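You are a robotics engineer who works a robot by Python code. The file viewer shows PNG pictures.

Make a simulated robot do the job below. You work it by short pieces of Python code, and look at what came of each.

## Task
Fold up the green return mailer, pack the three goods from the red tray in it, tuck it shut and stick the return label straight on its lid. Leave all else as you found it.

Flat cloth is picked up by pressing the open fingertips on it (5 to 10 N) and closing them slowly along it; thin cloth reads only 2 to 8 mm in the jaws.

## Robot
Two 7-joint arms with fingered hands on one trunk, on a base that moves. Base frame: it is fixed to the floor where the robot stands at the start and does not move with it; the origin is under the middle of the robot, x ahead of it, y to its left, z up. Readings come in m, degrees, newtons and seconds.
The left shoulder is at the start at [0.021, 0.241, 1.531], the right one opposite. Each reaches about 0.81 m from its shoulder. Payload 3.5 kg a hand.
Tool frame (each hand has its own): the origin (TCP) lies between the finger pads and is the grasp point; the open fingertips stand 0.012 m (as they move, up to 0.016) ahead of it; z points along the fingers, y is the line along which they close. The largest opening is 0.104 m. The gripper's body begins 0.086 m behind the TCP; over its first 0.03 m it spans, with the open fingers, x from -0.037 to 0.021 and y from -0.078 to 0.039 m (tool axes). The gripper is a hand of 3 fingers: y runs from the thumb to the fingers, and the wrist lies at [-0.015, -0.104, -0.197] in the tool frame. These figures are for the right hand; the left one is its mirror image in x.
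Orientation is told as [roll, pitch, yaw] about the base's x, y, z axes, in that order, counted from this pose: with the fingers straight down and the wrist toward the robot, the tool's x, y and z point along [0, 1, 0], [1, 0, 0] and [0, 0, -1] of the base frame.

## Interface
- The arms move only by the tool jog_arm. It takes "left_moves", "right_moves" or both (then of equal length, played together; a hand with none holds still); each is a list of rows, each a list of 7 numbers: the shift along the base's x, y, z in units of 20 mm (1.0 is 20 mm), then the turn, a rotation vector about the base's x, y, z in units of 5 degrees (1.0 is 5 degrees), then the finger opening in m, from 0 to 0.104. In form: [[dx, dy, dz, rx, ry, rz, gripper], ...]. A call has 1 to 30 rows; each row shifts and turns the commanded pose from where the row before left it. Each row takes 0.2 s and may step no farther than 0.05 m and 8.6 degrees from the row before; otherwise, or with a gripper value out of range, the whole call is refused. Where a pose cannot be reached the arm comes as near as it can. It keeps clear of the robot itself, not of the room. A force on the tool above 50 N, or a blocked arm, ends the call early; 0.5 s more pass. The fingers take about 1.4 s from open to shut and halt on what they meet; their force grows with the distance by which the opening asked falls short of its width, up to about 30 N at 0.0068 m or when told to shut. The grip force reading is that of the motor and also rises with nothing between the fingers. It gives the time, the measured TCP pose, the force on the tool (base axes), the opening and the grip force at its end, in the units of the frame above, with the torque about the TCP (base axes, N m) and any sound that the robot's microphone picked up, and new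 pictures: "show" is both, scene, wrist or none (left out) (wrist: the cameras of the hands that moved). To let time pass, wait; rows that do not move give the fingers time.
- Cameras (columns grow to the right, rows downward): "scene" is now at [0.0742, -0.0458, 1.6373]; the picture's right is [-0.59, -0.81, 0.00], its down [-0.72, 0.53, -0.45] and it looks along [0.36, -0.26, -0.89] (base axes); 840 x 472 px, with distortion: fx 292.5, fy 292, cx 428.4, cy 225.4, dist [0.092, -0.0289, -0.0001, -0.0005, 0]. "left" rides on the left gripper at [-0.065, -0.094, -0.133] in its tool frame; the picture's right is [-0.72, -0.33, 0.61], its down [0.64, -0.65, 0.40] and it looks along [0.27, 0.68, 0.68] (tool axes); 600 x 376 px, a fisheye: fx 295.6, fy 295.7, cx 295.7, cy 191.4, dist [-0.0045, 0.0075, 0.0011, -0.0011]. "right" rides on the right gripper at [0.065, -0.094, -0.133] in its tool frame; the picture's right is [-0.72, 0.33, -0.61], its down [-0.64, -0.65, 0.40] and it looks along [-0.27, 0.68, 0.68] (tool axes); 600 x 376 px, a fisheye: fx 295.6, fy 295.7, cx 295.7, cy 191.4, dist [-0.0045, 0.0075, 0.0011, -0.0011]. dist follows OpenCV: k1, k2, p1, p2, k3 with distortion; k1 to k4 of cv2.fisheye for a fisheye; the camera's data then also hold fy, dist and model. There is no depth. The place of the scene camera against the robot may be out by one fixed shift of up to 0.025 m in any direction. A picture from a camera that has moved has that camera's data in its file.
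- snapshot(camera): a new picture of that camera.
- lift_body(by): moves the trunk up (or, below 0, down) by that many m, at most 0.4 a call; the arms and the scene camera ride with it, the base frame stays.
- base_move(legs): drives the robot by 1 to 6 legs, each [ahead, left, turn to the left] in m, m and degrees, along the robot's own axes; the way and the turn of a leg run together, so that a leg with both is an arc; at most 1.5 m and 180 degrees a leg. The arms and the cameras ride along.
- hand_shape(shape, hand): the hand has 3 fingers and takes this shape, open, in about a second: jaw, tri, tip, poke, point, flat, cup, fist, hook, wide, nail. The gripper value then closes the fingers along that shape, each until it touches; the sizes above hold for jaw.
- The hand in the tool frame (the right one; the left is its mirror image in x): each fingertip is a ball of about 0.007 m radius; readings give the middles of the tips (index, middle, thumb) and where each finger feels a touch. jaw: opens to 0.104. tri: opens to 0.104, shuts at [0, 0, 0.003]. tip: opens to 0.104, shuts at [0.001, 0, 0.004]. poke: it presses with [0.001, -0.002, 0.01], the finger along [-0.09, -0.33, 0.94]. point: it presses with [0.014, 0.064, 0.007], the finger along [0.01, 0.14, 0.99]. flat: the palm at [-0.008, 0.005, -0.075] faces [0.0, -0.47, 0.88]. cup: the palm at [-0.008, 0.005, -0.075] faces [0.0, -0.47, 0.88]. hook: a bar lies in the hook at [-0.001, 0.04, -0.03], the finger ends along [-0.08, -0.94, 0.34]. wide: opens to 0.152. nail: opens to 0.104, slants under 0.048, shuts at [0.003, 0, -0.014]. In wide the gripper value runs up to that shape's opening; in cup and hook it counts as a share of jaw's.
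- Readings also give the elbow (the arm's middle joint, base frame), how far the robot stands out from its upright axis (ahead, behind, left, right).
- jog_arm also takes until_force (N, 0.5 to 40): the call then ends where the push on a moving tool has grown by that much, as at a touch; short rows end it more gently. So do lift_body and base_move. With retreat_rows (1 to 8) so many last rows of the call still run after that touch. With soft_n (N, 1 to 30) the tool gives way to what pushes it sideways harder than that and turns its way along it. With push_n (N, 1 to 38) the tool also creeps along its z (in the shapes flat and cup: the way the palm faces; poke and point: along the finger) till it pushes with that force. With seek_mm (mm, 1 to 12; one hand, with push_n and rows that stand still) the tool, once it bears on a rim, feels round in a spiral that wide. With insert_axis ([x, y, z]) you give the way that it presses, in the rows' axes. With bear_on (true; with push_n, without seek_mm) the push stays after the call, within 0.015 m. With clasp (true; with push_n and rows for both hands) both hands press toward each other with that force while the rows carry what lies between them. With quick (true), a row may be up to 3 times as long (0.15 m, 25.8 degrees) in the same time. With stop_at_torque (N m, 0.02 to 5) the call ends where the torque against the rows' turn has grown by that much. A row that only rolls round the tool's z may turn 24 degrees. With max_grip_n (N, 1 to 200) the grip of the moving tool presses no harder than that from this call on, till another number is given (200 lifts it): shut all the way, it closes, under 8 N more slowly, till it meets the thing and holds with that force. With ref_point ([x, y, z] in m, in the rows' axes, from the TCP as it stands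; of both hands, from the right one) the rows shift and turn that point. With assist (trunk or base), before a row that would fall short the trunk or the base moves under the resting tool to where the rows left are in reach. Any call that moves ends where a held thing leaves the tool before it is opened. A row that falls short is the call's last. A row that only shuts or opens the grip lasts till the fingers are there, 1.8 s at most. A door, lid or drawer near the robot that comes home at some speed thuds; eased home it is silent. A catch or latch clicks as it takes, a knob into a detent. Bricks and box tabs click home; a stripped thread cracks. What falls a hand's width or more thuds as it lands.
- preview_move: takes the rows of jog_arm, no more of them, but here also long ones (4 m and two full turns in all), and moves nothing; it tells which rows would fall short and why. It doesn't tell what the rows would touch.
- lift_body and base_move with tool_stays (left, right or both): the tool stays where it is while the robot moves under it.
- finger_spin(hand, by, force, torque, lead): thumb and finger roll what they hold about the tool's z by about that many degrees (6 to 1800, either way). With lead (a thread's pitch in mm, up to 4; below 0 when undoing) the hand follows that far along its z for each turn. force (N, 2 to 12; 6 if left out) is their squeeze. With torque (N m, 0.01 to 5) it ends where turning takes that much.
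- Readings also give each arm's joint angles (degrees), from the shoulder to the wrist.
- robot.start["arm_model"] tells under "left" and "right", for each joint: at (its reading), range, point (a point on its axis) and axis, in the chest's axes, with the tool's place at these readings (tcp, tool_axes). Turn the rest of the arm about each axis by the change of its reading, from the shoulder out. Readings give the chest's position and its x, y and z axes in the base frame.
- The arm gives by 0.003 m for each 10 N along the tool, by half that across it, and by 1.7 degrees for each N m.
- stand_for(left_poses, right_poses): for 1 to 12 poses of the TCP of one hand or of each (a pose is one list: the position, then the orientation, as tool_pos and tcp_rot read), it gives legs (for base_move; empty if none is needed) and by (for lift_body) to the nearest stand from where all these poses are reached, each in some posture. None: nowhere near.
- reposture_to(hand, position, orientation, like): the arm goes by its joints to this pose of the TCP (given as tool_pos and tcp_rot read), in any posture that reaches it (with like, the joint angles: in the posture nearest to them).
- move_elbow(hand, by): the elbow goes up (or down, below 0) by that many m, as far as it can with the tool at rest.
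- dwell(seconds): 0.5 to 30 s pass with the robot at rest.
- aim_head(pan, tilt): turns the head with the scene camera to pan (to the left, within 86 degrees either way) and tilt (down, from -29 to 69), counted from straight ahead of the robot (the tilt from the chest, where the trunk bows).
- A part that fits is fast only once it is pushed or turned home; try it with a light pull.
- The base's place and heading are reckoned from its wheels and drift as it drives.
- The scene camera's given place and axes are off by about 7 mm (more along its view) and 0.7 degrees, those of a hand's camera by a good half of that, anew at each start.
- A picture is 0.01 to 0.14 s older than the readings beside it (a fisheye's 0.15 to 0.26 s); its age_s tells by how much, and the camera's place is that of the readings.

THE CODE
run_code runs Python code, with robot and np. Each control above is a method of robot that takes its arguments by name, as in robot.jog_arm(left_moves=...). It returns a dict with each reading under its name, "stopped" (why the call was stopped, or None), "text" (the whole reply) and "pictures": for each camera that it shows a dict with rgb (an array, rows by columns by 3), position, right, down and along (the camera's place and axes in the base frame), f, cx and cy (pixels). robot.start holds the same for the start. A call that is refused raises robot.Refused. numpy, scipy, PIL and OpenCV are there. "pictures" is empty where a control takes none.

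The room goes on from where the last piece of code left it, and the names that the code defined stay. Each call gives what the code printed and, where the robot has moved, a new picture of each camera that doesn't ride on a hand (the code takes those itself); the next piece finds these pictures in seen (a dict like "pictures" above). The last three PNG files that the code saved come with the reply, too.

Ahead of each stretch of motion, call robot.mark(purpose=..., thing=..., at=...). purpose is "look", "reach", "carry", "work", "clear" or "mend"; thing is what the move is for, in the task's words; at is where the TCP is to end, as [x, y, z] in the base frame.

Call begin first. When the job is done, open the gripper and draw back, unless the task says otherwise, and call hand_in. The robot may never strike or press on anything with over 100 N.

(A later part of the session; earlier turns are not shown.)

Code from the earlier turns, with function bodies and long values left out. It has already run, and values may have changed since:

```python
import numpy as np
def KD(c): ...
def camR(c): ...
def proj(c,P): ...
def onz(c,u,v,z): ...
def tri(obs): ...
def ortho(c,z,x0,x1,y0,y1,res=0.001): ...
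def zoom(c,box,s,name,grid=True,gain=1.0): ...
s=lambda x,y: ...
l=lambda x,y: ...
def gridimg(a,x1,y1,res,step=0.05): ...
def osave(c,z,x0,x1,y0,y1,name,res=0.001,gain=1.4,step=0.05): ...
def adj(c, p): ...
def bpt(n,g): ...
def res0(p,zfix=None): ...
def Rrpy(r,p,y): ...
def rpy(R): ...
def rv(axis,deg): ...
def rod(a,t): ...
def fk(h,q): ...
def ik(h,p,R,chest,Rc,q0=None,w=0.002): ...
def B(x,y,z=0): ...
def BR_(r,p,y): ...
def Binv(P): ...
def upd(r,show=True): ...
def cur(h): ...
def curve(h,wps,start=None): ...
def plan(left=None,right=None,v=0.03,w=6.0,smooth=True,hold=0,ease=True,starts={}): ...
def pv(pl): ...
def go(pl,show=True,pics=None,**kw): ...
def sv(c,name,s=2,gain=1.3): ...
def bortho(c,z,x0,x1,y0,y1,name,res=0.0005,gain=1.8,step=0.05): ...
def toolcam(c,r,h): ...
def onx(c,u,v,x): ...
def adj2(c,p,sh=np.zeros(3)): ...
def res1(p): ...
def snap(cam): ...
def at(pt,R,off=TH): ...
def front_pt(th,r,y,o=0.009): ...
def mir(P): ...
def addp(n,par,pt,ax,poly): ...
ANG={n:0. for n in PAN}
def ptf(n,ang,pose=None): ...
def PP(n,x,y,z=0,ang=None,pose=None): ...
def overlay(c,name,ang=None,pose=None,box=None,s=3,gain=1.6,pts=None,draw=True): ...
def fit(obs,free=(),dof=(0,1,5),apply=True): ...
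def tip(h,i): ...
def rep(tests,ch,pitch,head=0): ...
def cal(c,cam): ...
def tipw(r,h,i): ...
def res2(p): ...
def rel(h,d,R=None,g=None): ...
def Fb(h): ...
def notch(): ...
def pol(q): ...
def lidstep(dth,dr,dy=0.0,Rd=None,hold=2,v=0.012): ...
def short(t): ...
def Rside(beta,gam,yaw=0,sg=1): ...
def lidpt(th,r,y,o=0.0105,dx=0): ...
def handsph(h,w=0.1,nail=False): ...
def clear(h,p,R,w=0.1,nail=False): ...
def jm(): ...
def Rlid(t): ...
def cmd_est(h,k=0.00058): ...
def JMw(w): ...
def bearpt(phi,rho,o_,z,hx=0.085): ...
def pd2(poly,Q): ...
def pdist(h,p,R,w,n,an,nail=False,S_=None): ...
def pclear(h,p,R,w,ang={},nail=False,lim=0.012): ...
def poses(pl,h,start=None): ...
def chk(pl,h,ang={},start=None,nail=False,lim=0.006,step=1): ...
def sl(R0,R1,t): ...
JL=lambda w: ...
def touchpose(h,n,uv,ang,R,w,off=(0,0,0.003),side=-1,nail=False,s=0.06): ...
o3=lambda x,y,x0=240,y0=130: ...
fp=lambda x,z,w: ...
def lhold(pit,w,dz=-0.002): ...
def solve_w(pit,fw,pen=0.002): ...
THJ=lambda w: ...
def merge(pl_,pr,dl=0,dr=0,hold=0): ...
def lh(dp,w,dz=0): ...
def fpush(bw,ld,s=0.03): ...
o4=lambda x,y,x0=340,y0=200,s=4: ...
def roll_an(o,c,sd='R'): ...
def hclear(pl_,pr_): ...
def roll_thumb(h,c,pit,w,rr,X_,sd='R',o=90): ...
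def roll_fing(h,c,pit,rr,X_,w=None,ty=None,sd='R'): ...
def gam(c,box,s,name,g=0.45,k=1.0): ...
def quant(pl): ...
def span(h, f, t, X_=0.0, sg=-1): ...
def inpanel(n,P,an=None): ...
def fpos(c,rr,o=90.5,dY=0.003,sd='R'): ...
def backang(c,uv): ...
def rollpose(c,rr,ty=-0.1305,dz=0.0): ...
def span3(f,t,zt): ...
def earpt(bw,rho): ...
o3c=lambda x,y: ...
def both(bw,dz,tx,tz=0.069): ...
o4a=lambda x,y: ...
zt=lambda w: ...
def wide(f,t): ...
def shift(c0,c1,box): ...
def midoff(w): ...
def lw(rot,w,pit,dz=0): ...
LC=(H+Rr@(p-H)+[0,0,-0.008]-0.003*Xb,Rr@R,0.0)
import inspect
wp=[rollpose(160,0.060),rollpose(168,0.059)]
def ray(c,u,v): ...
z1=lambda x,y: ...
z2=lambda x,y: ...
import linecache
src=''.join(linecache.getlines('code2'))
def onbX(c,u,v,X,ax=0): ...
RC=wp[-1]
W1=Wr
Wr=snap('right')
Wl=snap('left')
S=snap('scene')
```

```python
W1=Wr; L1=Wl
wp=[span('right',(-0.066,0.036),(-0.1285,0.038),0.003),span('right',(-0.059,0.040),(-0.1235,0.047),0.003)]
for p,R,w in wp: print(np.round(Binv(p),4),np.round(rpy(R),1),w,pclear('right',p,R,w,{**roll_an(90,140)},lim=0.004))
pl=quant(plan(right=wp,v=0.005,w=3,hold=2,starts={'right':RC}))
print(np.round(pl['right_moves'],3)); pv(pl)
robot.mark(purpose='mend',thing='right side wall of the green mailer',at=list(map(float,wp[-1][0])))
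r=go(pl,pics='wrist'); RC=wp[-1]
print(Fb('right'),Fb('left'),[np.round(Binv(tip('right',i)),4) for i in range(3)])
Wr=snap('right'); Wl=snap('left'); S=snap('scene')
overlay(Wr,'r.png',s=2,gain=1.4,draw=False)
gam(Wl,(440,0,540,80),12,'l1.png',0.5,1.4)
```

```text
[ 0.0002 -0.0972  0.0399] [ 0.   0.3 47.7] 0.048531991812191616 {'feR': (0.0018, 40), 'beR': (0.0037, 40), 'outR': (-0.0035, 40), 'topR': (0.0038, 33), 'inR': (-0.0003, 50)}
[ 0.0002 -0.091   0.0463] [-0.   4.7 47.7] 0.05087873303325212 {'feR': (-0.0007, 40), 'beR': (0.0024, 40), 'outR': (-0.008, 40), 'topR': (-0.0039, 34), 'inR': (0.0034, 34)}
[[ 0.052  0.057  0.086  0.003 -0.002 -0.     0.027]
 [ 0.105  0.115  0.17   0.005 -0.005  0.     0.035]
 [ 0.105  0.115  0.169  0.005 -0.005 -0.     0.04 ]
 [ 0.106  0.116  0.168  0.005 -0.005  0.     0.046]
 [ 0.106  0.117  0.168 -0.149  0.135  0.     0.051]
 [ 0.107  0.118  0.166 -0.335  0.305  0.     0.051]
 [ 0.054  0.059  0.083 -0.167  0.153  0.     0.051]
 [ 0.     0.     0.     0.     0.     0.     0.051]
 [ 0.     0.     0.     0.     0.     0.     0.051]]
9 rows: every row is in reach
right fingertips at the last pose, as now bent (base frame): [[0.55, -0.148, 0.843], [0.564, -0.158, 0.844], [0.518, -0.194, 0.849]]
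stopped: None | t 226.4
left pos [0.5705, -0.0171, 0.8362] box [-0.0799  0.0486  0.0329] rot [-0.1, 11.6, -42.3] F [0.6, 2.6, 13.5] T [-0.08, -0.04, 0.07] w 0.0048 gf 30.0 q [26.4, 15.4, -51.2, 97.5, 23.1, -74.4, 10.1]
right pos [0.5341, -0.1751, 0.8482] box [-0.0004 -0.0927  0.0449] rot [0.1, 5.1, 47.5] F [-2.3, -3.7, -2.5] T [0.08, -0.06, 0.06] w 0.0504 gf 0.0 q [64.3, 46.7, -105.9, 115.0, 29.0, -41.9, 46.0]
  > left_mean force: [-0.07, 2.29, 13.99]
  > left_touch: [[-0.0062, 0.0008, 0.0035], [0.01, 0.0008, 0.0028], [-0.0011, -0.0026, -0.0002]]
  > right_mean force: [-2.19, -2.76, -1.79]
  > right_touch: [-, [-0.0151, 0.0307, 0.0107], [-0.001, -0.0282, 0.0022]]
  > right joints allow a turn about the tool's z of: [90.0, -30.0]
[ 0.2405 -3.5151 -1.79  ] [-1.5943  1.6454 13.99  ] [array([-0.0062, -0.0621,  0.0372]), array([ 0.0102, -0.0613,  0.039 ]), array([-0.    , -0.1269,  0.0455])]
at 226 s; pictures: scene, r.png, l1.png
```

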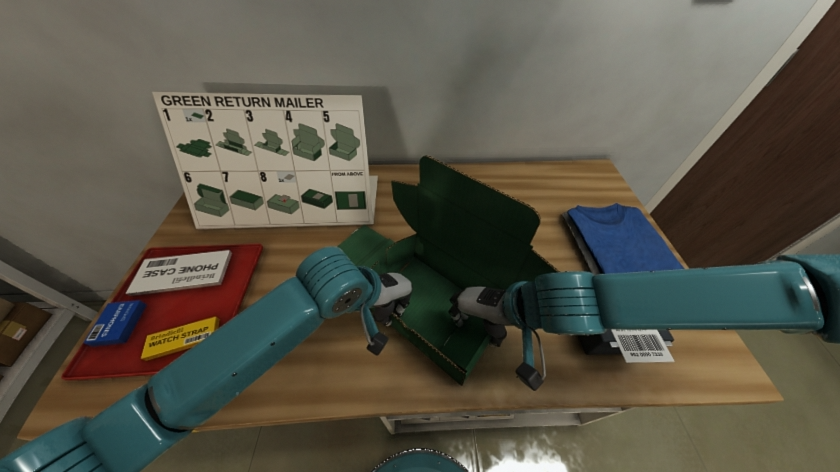

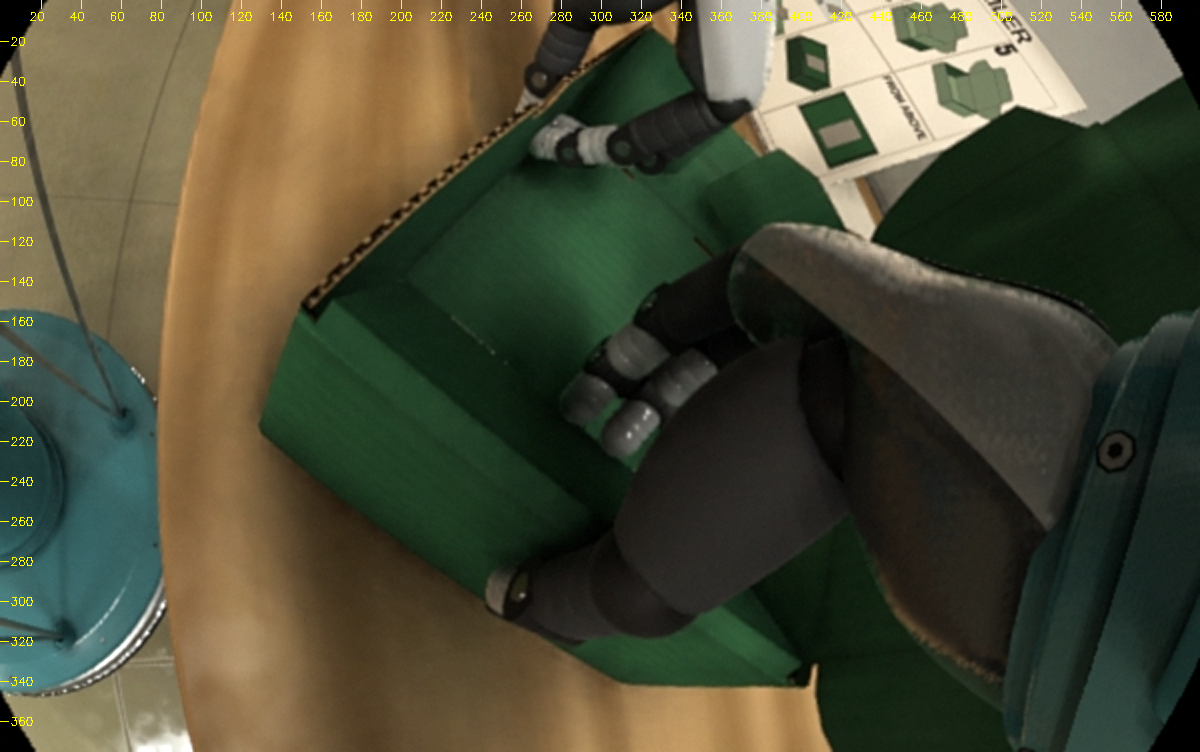

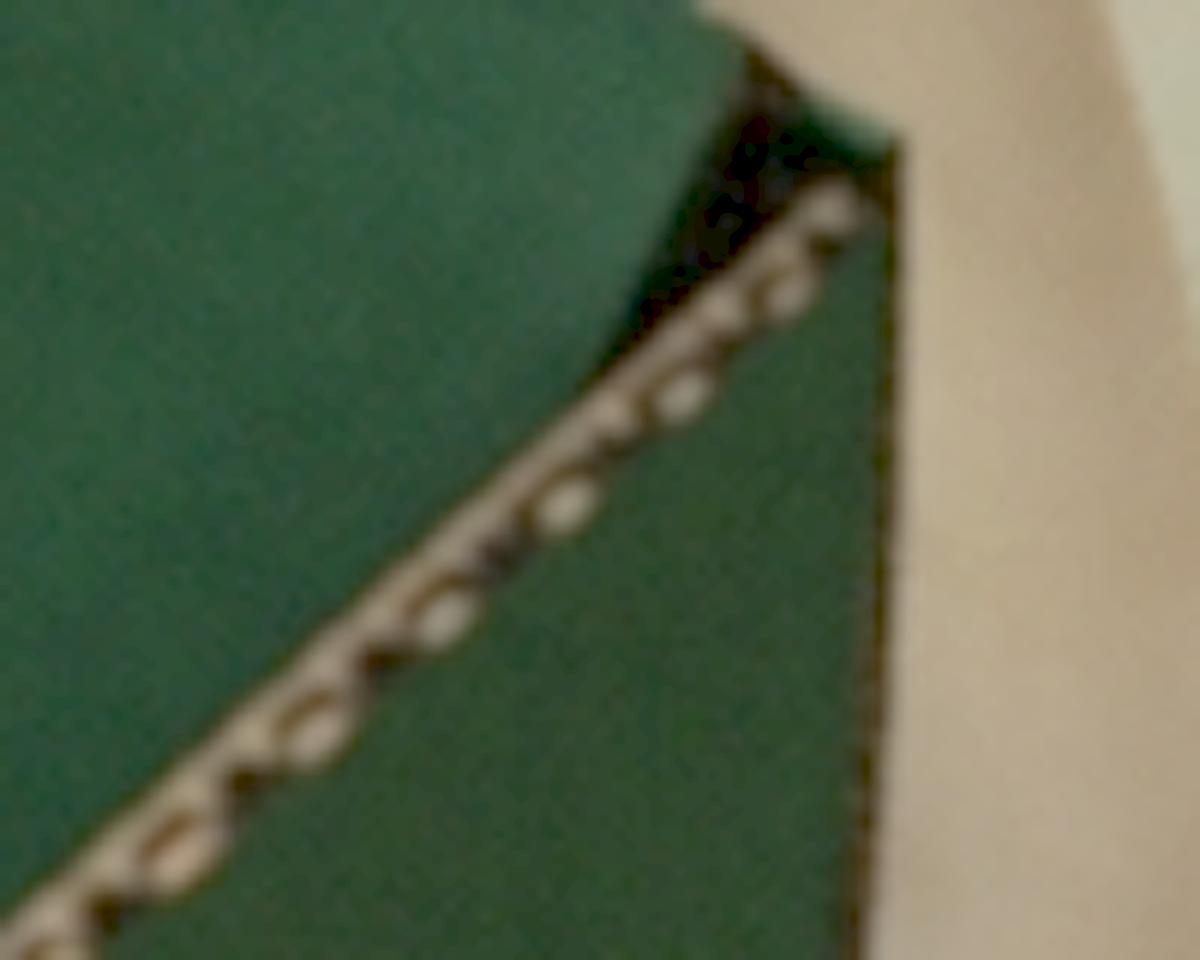

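```python
wp=[span('right',fpos(146,0.061),(-0.1225,0.044),0.003),span('right',fpos(157,0.059),(-0.1225,0.040),0.003)]
for p,R,w in wp: print(np.round(Binv(p),4),np.round(rpy(R),1),w)
pl=quant(plan(right=wp,v=0.004,w=3,hold=2,starts={'right':RC}))
print(np.round(pl['right_moves'],3))
robot.mark(purpose='work',thing='right inner side wall of the green mailer',at=list(map(float,wp[-1][0])))
r=go(pl,pics='wrist'); RC=wp[-1]
print(Fb('right'),Fb('left'),[np.round(Binv(tip('right',i)),4) for i in range(3)])
Wr=snap('right'); Wl=snap('left'); S=snap('scene')
overlay(Wr,'r.png',s=2,gain=1.4,draw=False)
gam(Wl,(440,0,540,80),12,'l1.png',0.5,1.4)
```

```text
[ 0.0002 -0.0953  0.0418] [-0.   8.8 47.7] 0.04038415655209593
[ 0.0002 -0.1002  0.0368] [ 0.  13.3 47.7] 0.031007799215253824
[[-0.038 -0.042 -0.06  -0.161  0.147  0.     0.051]
 [-0.077 -0.084 -0.119 -0.322  0.293 -0.     0.043]
 [-0.077 -0.084 -0.119 -0.317  0.289 -0.     0.038]
 [-0.077 -0.084 -0.119 -0.313  0.286  0.     0.031]
 [-0.039 -0.042 -0.059 -0.157  0.143 -0.     0.031]
 [ 0.     0.     0.     0.     0.     0.     0.031]
 [ 0.     0.     0.     0.     0.     0.     0.031]]
stopped: None | t 228.3
left pos [0.5705, -0.0171, 0.8362] box [-0.0799  0.0486  0.0329] rot [-0.1, 11.5, -42.3] F [-0.1, 1.4, 14.3] T [-0.06, -0.06, 0.05] w 0.0048 gf 30.2 q [26.4, 15.4, -51.2, 97.7, 23.1, -74.6, 10.2]
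right pos [0.5294, -0.1813, 0.8451] box [ 0.0003 -0.1005  0.0418] rot [0.3, 12.5, 47.6] F [-2.6, -4.4, 9.0] T [0.34, -0.36, -0.06] w 0.0346 gf 13.4 q [69.8, 42.7, -110.0, 112.8, 39.0, -46.3, 43.6]
  > left_mean force: [0.46, 2.19, 13.69]
  > left_touch: [[-0.0064, 0.0014, 0.0034], [0.0103, 0.0008, 0.0023], [-0.0009, -0.0031, -0.0006]]
  > right_mean force: [-2.48, -5.07, 9.69]
  > right_touch: [[0.0082, 0.021, 0.0087], [-0.0147, 0.0219, 0.0111], [-0.0016, -0.0227, 0.0021]]
  > right joints allow a turn about the tool's z of: [130.0, -20.0]
[ 1.5822 -5.4177  9.69  ] [-1.1352  1.9285 13.69  ] [array([-0.0059, -0.0798,  0.034 ]), array([ 0.0113, -0.0776,  0.034 ]), array([ 0.0017, -0.1276,  0.0445])]
at 228 s; pictures: scene, r.png, l1.png
```

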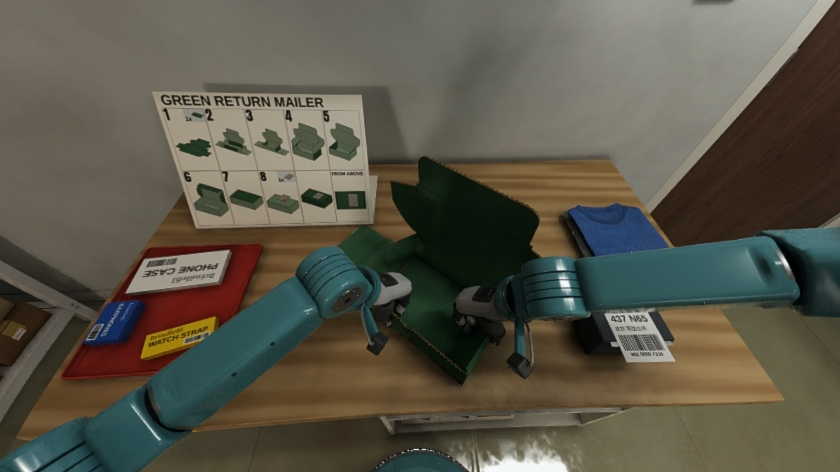

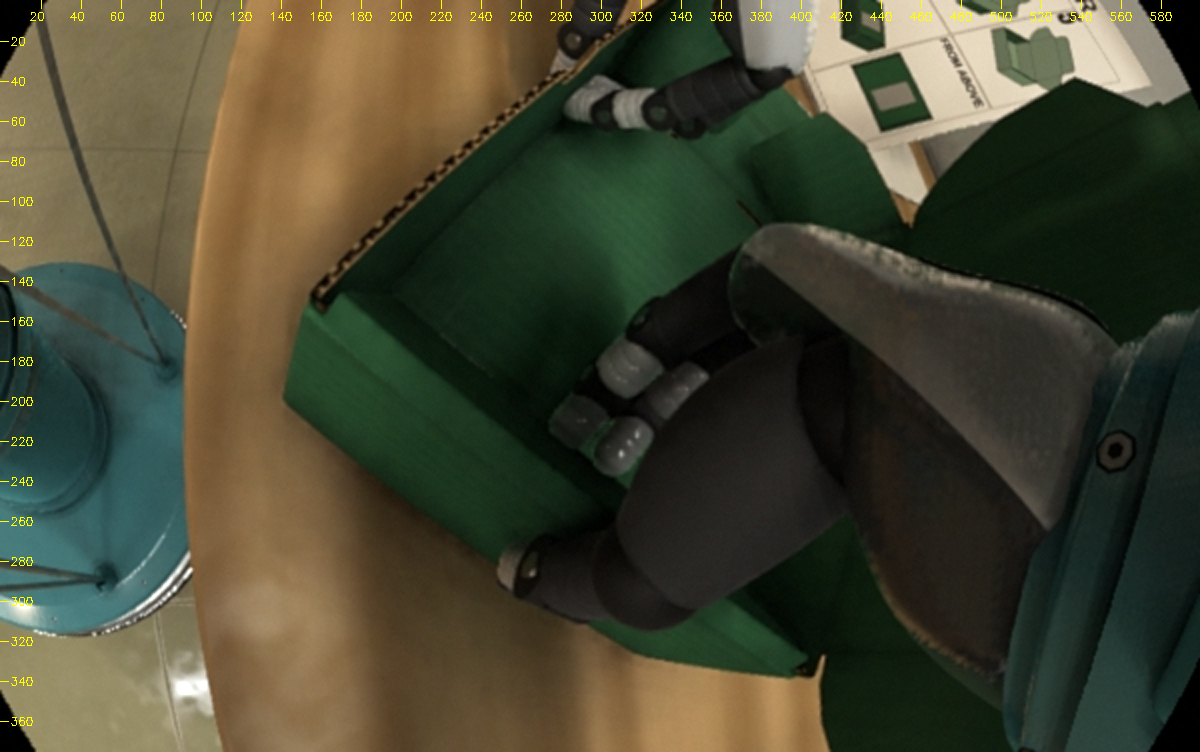

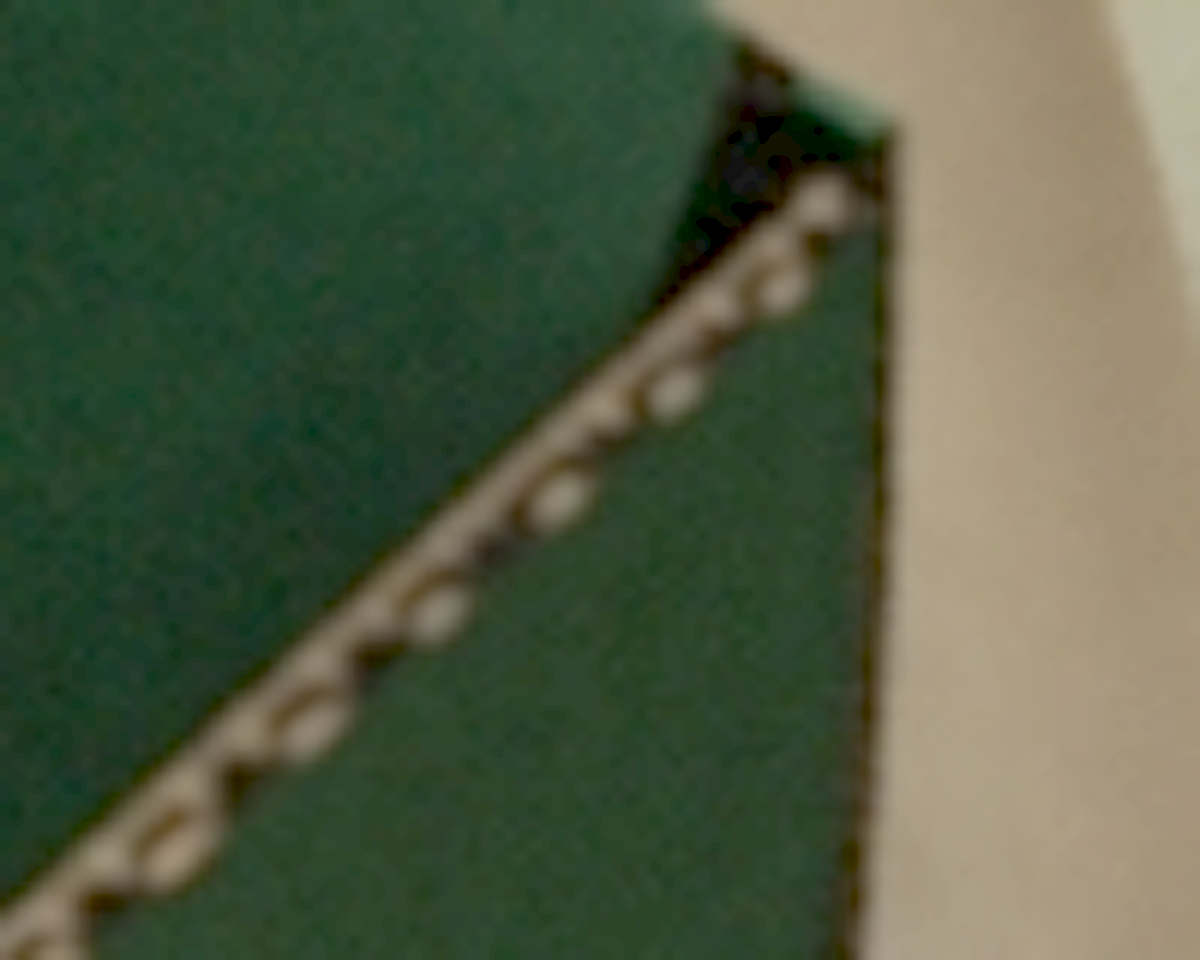

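```python
wp=[span('right',fpos(163,0.056),(-0.1225,0.039),0.003),span('right',fpos(170,0.055),(-0.1225,0.036),0.003)]
for p,R,w in wp: print(np.round(Binv(p),4),np.round(rpy(R),1),w)
pl=quant(plan(right=wp,v=0.003,w=2,hold=2,starts={'right':RC}))
print(np.round(pl['right_moves'],3))
r=go(pl,pics='wrist'); RC=wp[-1]
print(Fb('right'),Fb('left'),[np.round(Binv(tip('right',i)),4) for i in range(3)])
Wr=snap('right'); Wl=snap('left'); S=snap('scene')
overlay(Wr,'r.png',s=2,gain=1.4,draw=False)
gam(Wl,(270,0,540,130),5,'l1.png',0.5,1.4)
```

```text
[ 0.0002 -0.1032  0.0361] [ 0.  14.7 47.7] 0.024844356252435494
[ 0.0002 -0.1064  0.0335] [-0.  16.2 47.7] 0.018381904699857447
[[-0.042 -0.046 -0.009 -0.082  0.074  0.     0.031]
 [-0.075 -0.082 -0.038 -0.156  0.143  0.     0.024]
 [-0.065 -0.071 -0.072 -0.129  0.118  0.     0.018]
 [-0.029 -0.032 -0.048 -0.065  0.059 -0.     0.018]
 [ 0.     0.     0.     0.     0.     0.     0.018]
 [ 0.     0.     0.     0.     0.     0.     0.018]]
stopped: None | t 229.6
left pos [0.5707, -0.0167, 0.8362] box [-0.0801  0.049   0.0329] rot [-0.1, 11.5, -42.2] F [1.0, 1.9, 14.1] T [-0.11, -0.09, 0.03] w 0.0048 gf 29.9 q [26.4, 15.4, -51.2, 97.7, 23.1, -74.5, 10.2]
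right pos [0.5279, -0.1827, 0.8434] box [ 0.0001 -0.1025  0.0401] rot [0.2, 14.3, 48.0] F [-0.3, -0.3, 12.8] T [0.67, -0.62, 0.04] w 0.0352 gf 25.3 q [70.6, 41.9, -110.5, 112.3, 41.2, -47.3, 42.3]
  > left_mean force: [1.21, 1.31, 13.53]
  > left_touch: [[-0.0065, 0.0008, 0.0029], [0.0096, 0.0014, 0.0027], [-0.0005, -0.0033, 0.0]]
  > right_mean force: [-0.07, -0.59, 13.36]
  > right_touch: [[0.0079, 0.0213, 0.0105], [-0.015, 0.022, 0.0098], [-0.0009, -0.0198, -0.0001]]
  > right joints allow a turn about the tool's z of: [120.0, -180.0]
[ 0.3457 -0.4832 13.36  ] [ 0.0119  1.7833 13.53  ] [array([-0.005 , -0.0819,  0.0317]), array([ 0.0112, -0.0788,  0.0307]), array([ 0.0013, -0.1276,  0.0441])]
at 230 s; pictures: scene, r.png, l1.png
```

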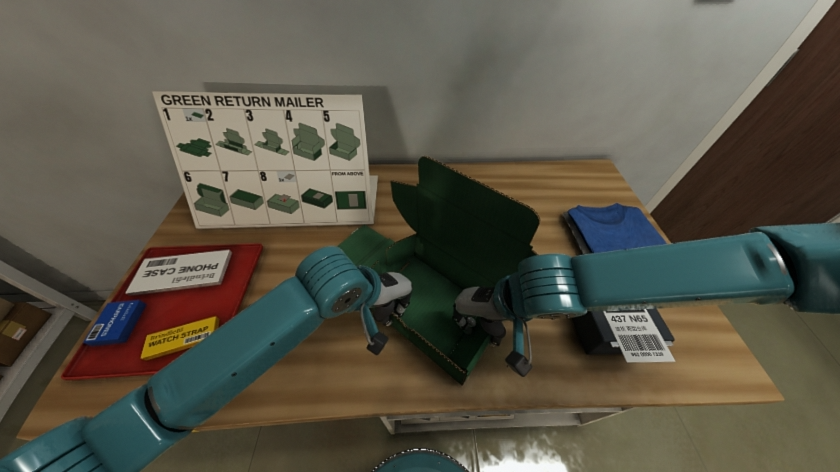

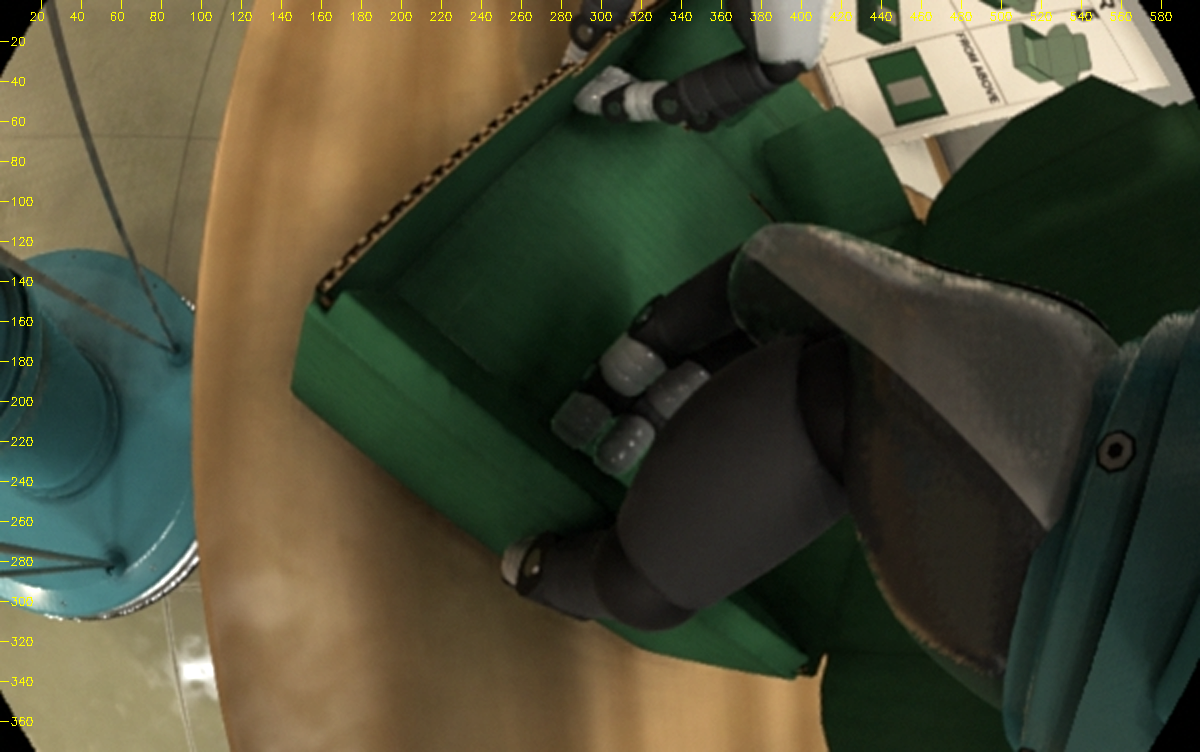

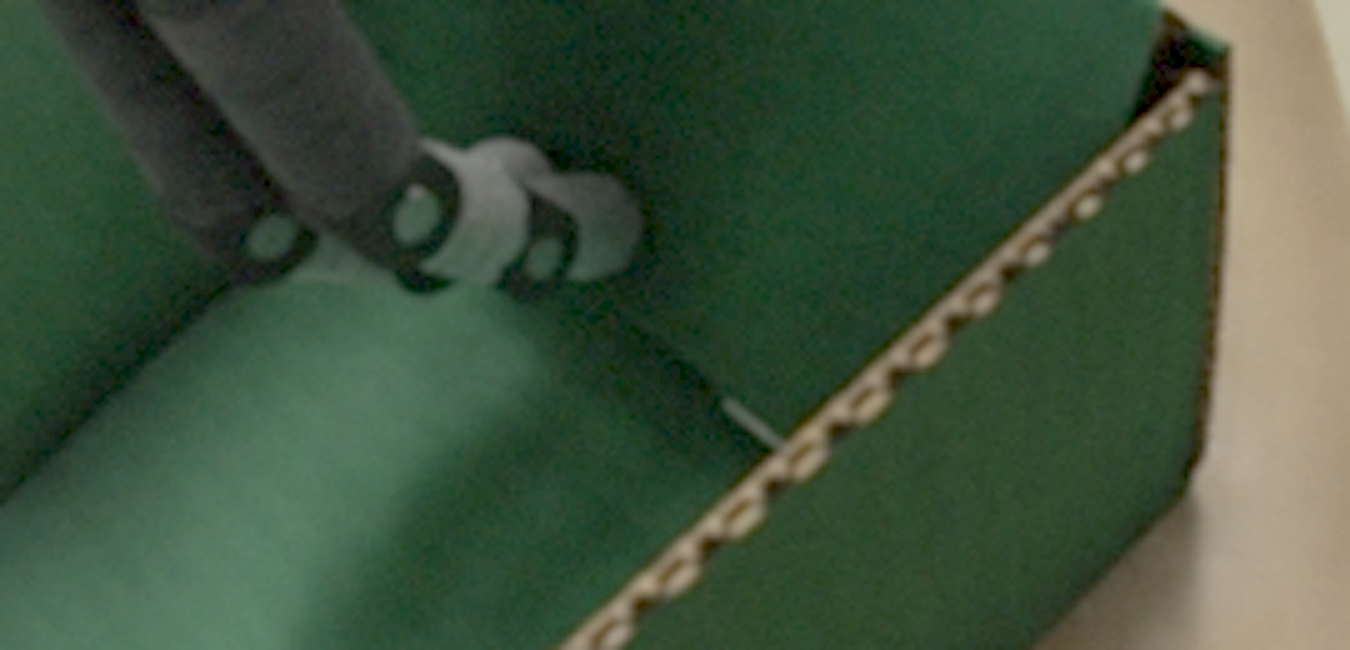

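```python
print(np.round(onbX(Wl,727/5+270-.5,400/5-.5,-0.029),4), np.round(onbX(L1,683/5+270-.5,418/5-.5,-0.029),4), Binv(Wl['position']))
gam(Wr,(135,125,235,205),12,'r1.png',0.6,1.3)
gam(Wr,(350,285,440,365),12,'r2.png',0.6,1.3)
overlay(S,'s.png',ang={'back':84,'lid':8.8,'topR':52,'inR':102},box=(380,140,580,400),s=5,gain=2.2)
```

```text
[-0.029  -0.0785  0.0154] [-0.029  -0.0729  0.0169] [-0.1433 -0.0186  0.1811]
at 230 s; pictures: r1.png, r2.png, s.png
```

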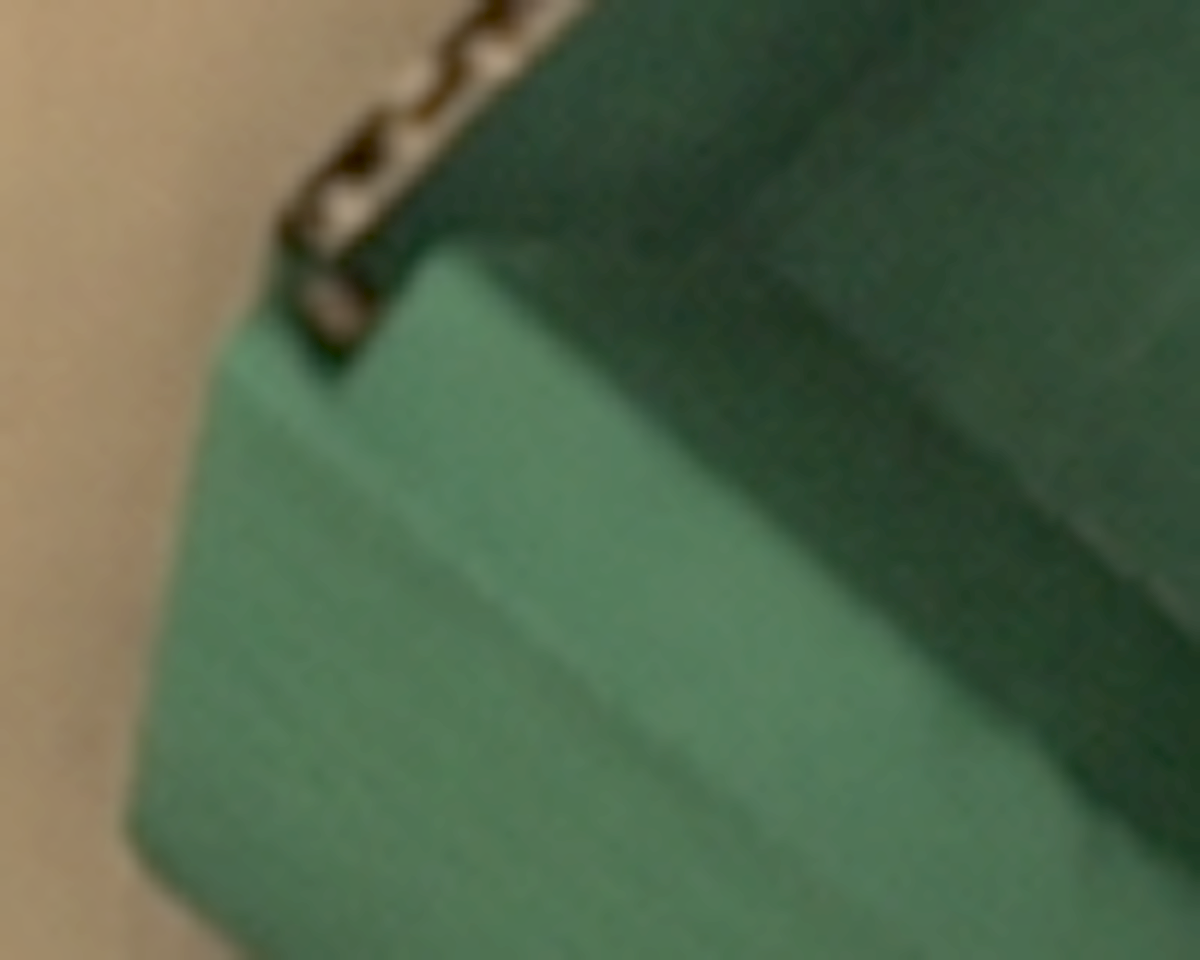

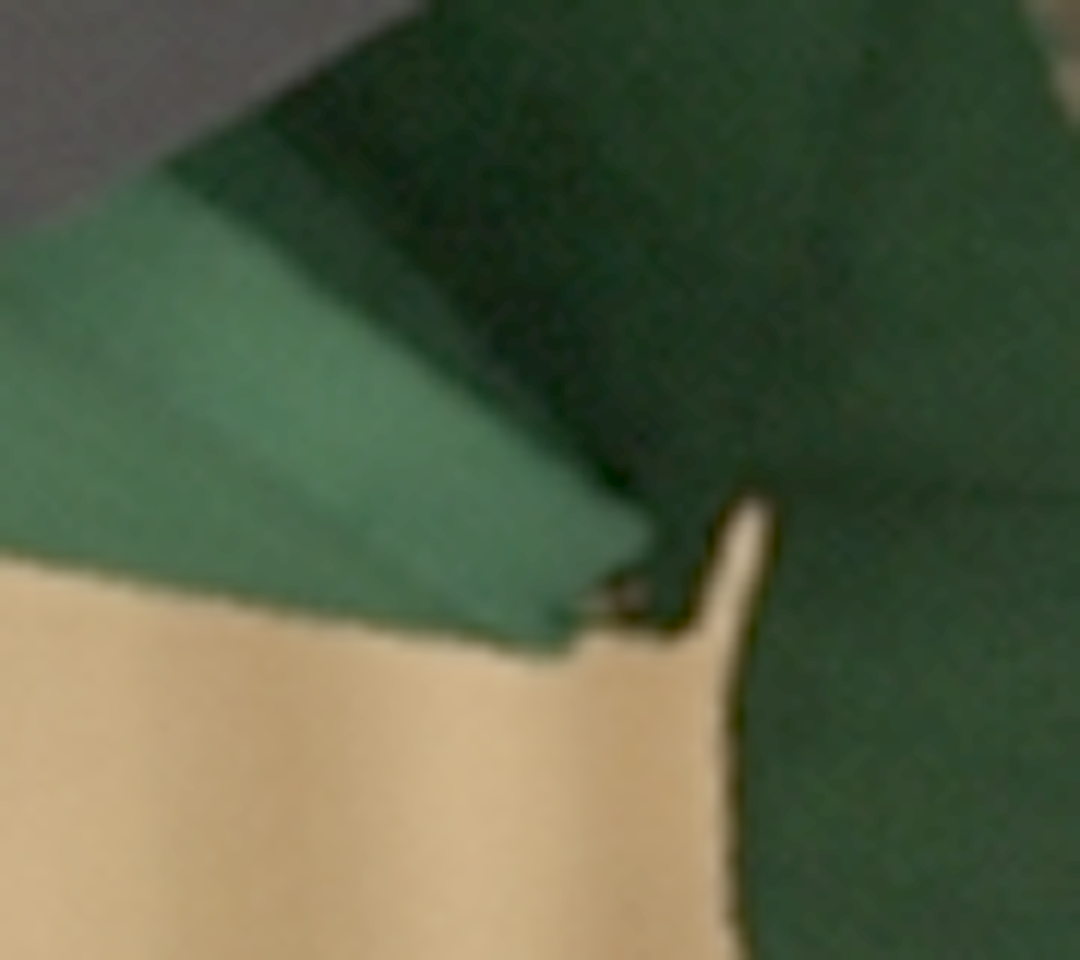

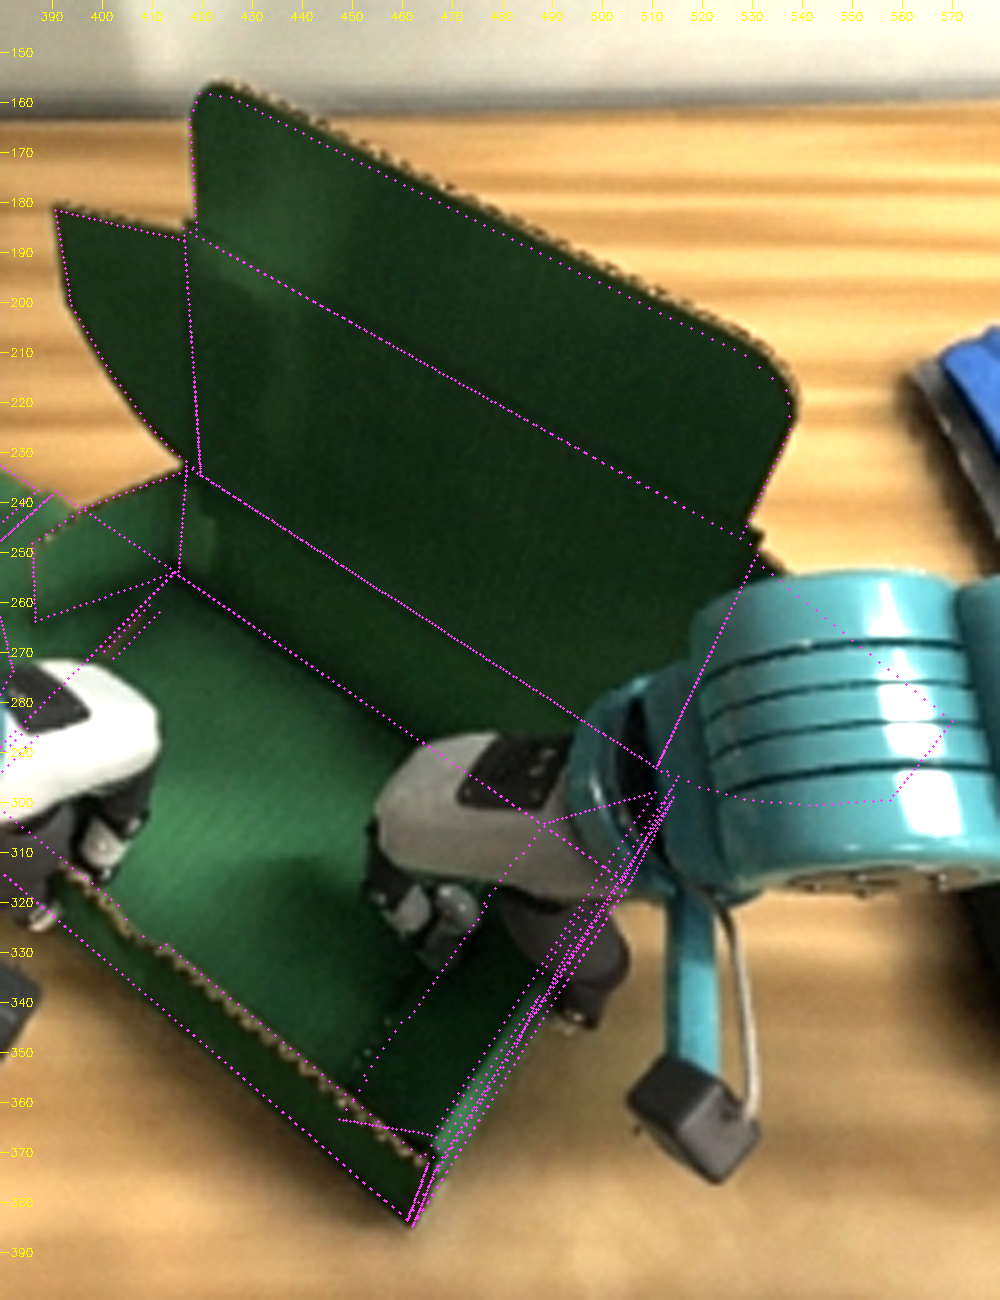

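```python
def eartop(n,u,ang={}):
    sx=-1 if n[0]=='f' else 1; sy=1 if n[2]=='L' else -1
    Rp,t=ptf(n,{**ANG,**ang}); return Binv(t+Rp@np.array([sx*(0.0785+0.0735-0.003*u/0.048),sy*(0.119+u),-0.00125]))
def twotips(f,t,fx=0.011,zt_=0.003):
    # left hand: ball centres of one finger (tool x=fx) and of the thumb, box frame
    f=np.array(f); t=np.array(t); d=f-t; L=np.linalg.norm(d); Ly=np.sqrt(L*L-fx*fx); w=Ly-0.014
    yaw=np.degrees(np.arctan2(d[1],d[0])-np.arctan2(fx,Ly)); pit=-np.degrees(np.arctan2(d[2]+0.0015,np.hypot(d[0],d[1])))
    R=BR_(0,pit,yaw); return (at(B(*t),R,np.array([0,-Ly/2,0.002])),R,w)
an={'front':85,'back':84}
eb=eartop('beL',0.041,an); ef=eartop('feL',0.041,an); print(eb,ef,eartop('beL',0.041,{'back':91}),eartop('feL',0.041,{'front':91}))
Hh=twotips(eb+[0,0,0.019],ef+[0,0,0.019]); print(Binv(Hh[0]),rpy(Hh[1]),Hh[2])
p,R=cur('left')
W=[(p+[0,0,0.003],R,0.018),(B(-0.084,0.052,0.062),sl(R,Hh[1],0.35),0.042),(B(-0.078,0.066,0.094),sl(R,Hh[1],0.6),0.055),(B(-0.04,0.105,0.104),sl(R,Hh[1],0.85),0.066),Hh]
pl=quant(plan(left=W,v=[0.008,0.018,0.025,0.03,0.02],starts={'left':LC},hold=1)); pv(pl)
print(np.round([x[6] for x in pl['left_moves']],3))
chk(pl,'left',{**an,'topR':47,'inR':102},start=LC,lim=0.005)
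```

```text
[0.0493 0.1372 0.0744] [-0.0463  0.133   0.074 ] [0.0405 0.1372 0.0703] [-0.0387  0.133   0.0703]
[0.0011 0.1296 0.096 ] [  0.      -1.1161 -46.434 ] 0.08105810542890769
11 rows: every row is in reach
left fingertips at the last pose, as now bent (base frame): [[0.684, -0.02, 0.898], [0.697, -0.009, 0.898], [0.68, -0.007, 0.899]]
[0.006 0.018 0.034 0.046 0.055 0.061 0.066 0.072 0.081 0.081 0.081]
   0 [-0.081  0.048  0.027] 0.006 {'front': (0.0, 40)}
   1 [-0.08   0.049  0.036] 0.018 {'front': (0.0039, 40)}
at 230 s; pictures: scene
```

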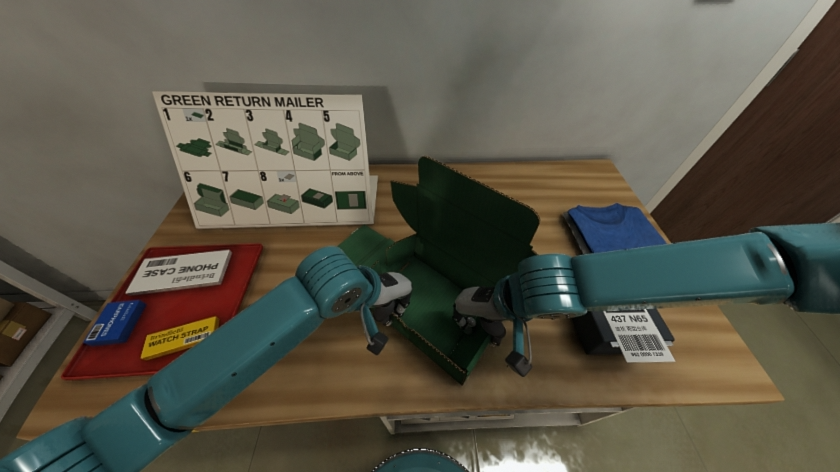

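```python
W=[(p+[0,0,-0.002],R,0.016),(p+[0,0,0.008],R,0.03)]+W[1:]
pl=quant(plan(left=W,v=[0.005,0.012,0.018,0.025,0.03,0.02],starts={'left':LC},hold=1))
print(np.round([x[6] for x in pl['left_moves']],3))
robot.mark(purpose='mend',thing='left ears of the green mailer',at=list(map(float,Hh[0])))
r=go(pl); LC=Hh
print(Fb('right'),[np.round(Binv(tip('left',i)),4) for i in range(3)])
Wr=snap('right'); Wl=snap('left'); S=snap('scene'); ANG.update(topR=47,inR=102,back=84,front=85)
overlay(Wr,'r.png',s=2,gain=1.6); overlay(Wl,'l.png',s=2,gain=1.8); overlay(S,'s.png',box=(280,150,600,420),s=4,gain=2.0)
```

```text
[0.005 0.017 0.031 0.04  0.049 0.056 0.062 0.067 0.073 0.081 0.081 0.081]
stopped: None | t 232.5
left pos [0.6859, -0.0108, 0.8999] box [0.0011 0.131  0.0966] rot [0.1, -0.7, -46.3] F [0.6, 1.2, -0.1] T [0.02, 0.0, 0.01] w 0.083 gf 0.0 q [38.1, 15.3, -44.2, 87.0, 36.9, -64.5, -4.5]
right pos [0.5279, -0.1827, 0.8434] box [ 0.0001 -0.1025  0.0401] rot [0.3, 14.3, 48.0] F [-1.0, -0.7, 13.3] T [0.66, -0.63, 0.01] w 0.0352 gf 25.7 q [70.6, 41.9, -110.5, 112.4, 41.2, -47.4, 42.4]
  > right_touch: [[0.0084, 0.0218, 0.0099], [-0.0144, 0.0223, 0.0104], [-0.0011, -0.0204, 0.0011]]
  > left joints allow a turn about the tool's z of: [80.0, -90.0]
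[-0.2676 -1.191  13.3   ] [array([0.0469, 0.1213, 0.0921]), array([0.0501, 0.1386, 0.0925]), array([-0.0473,  0.1345,  0.0927])]
at 232 s; pictures: scene, r.png, l.png, s.png
```

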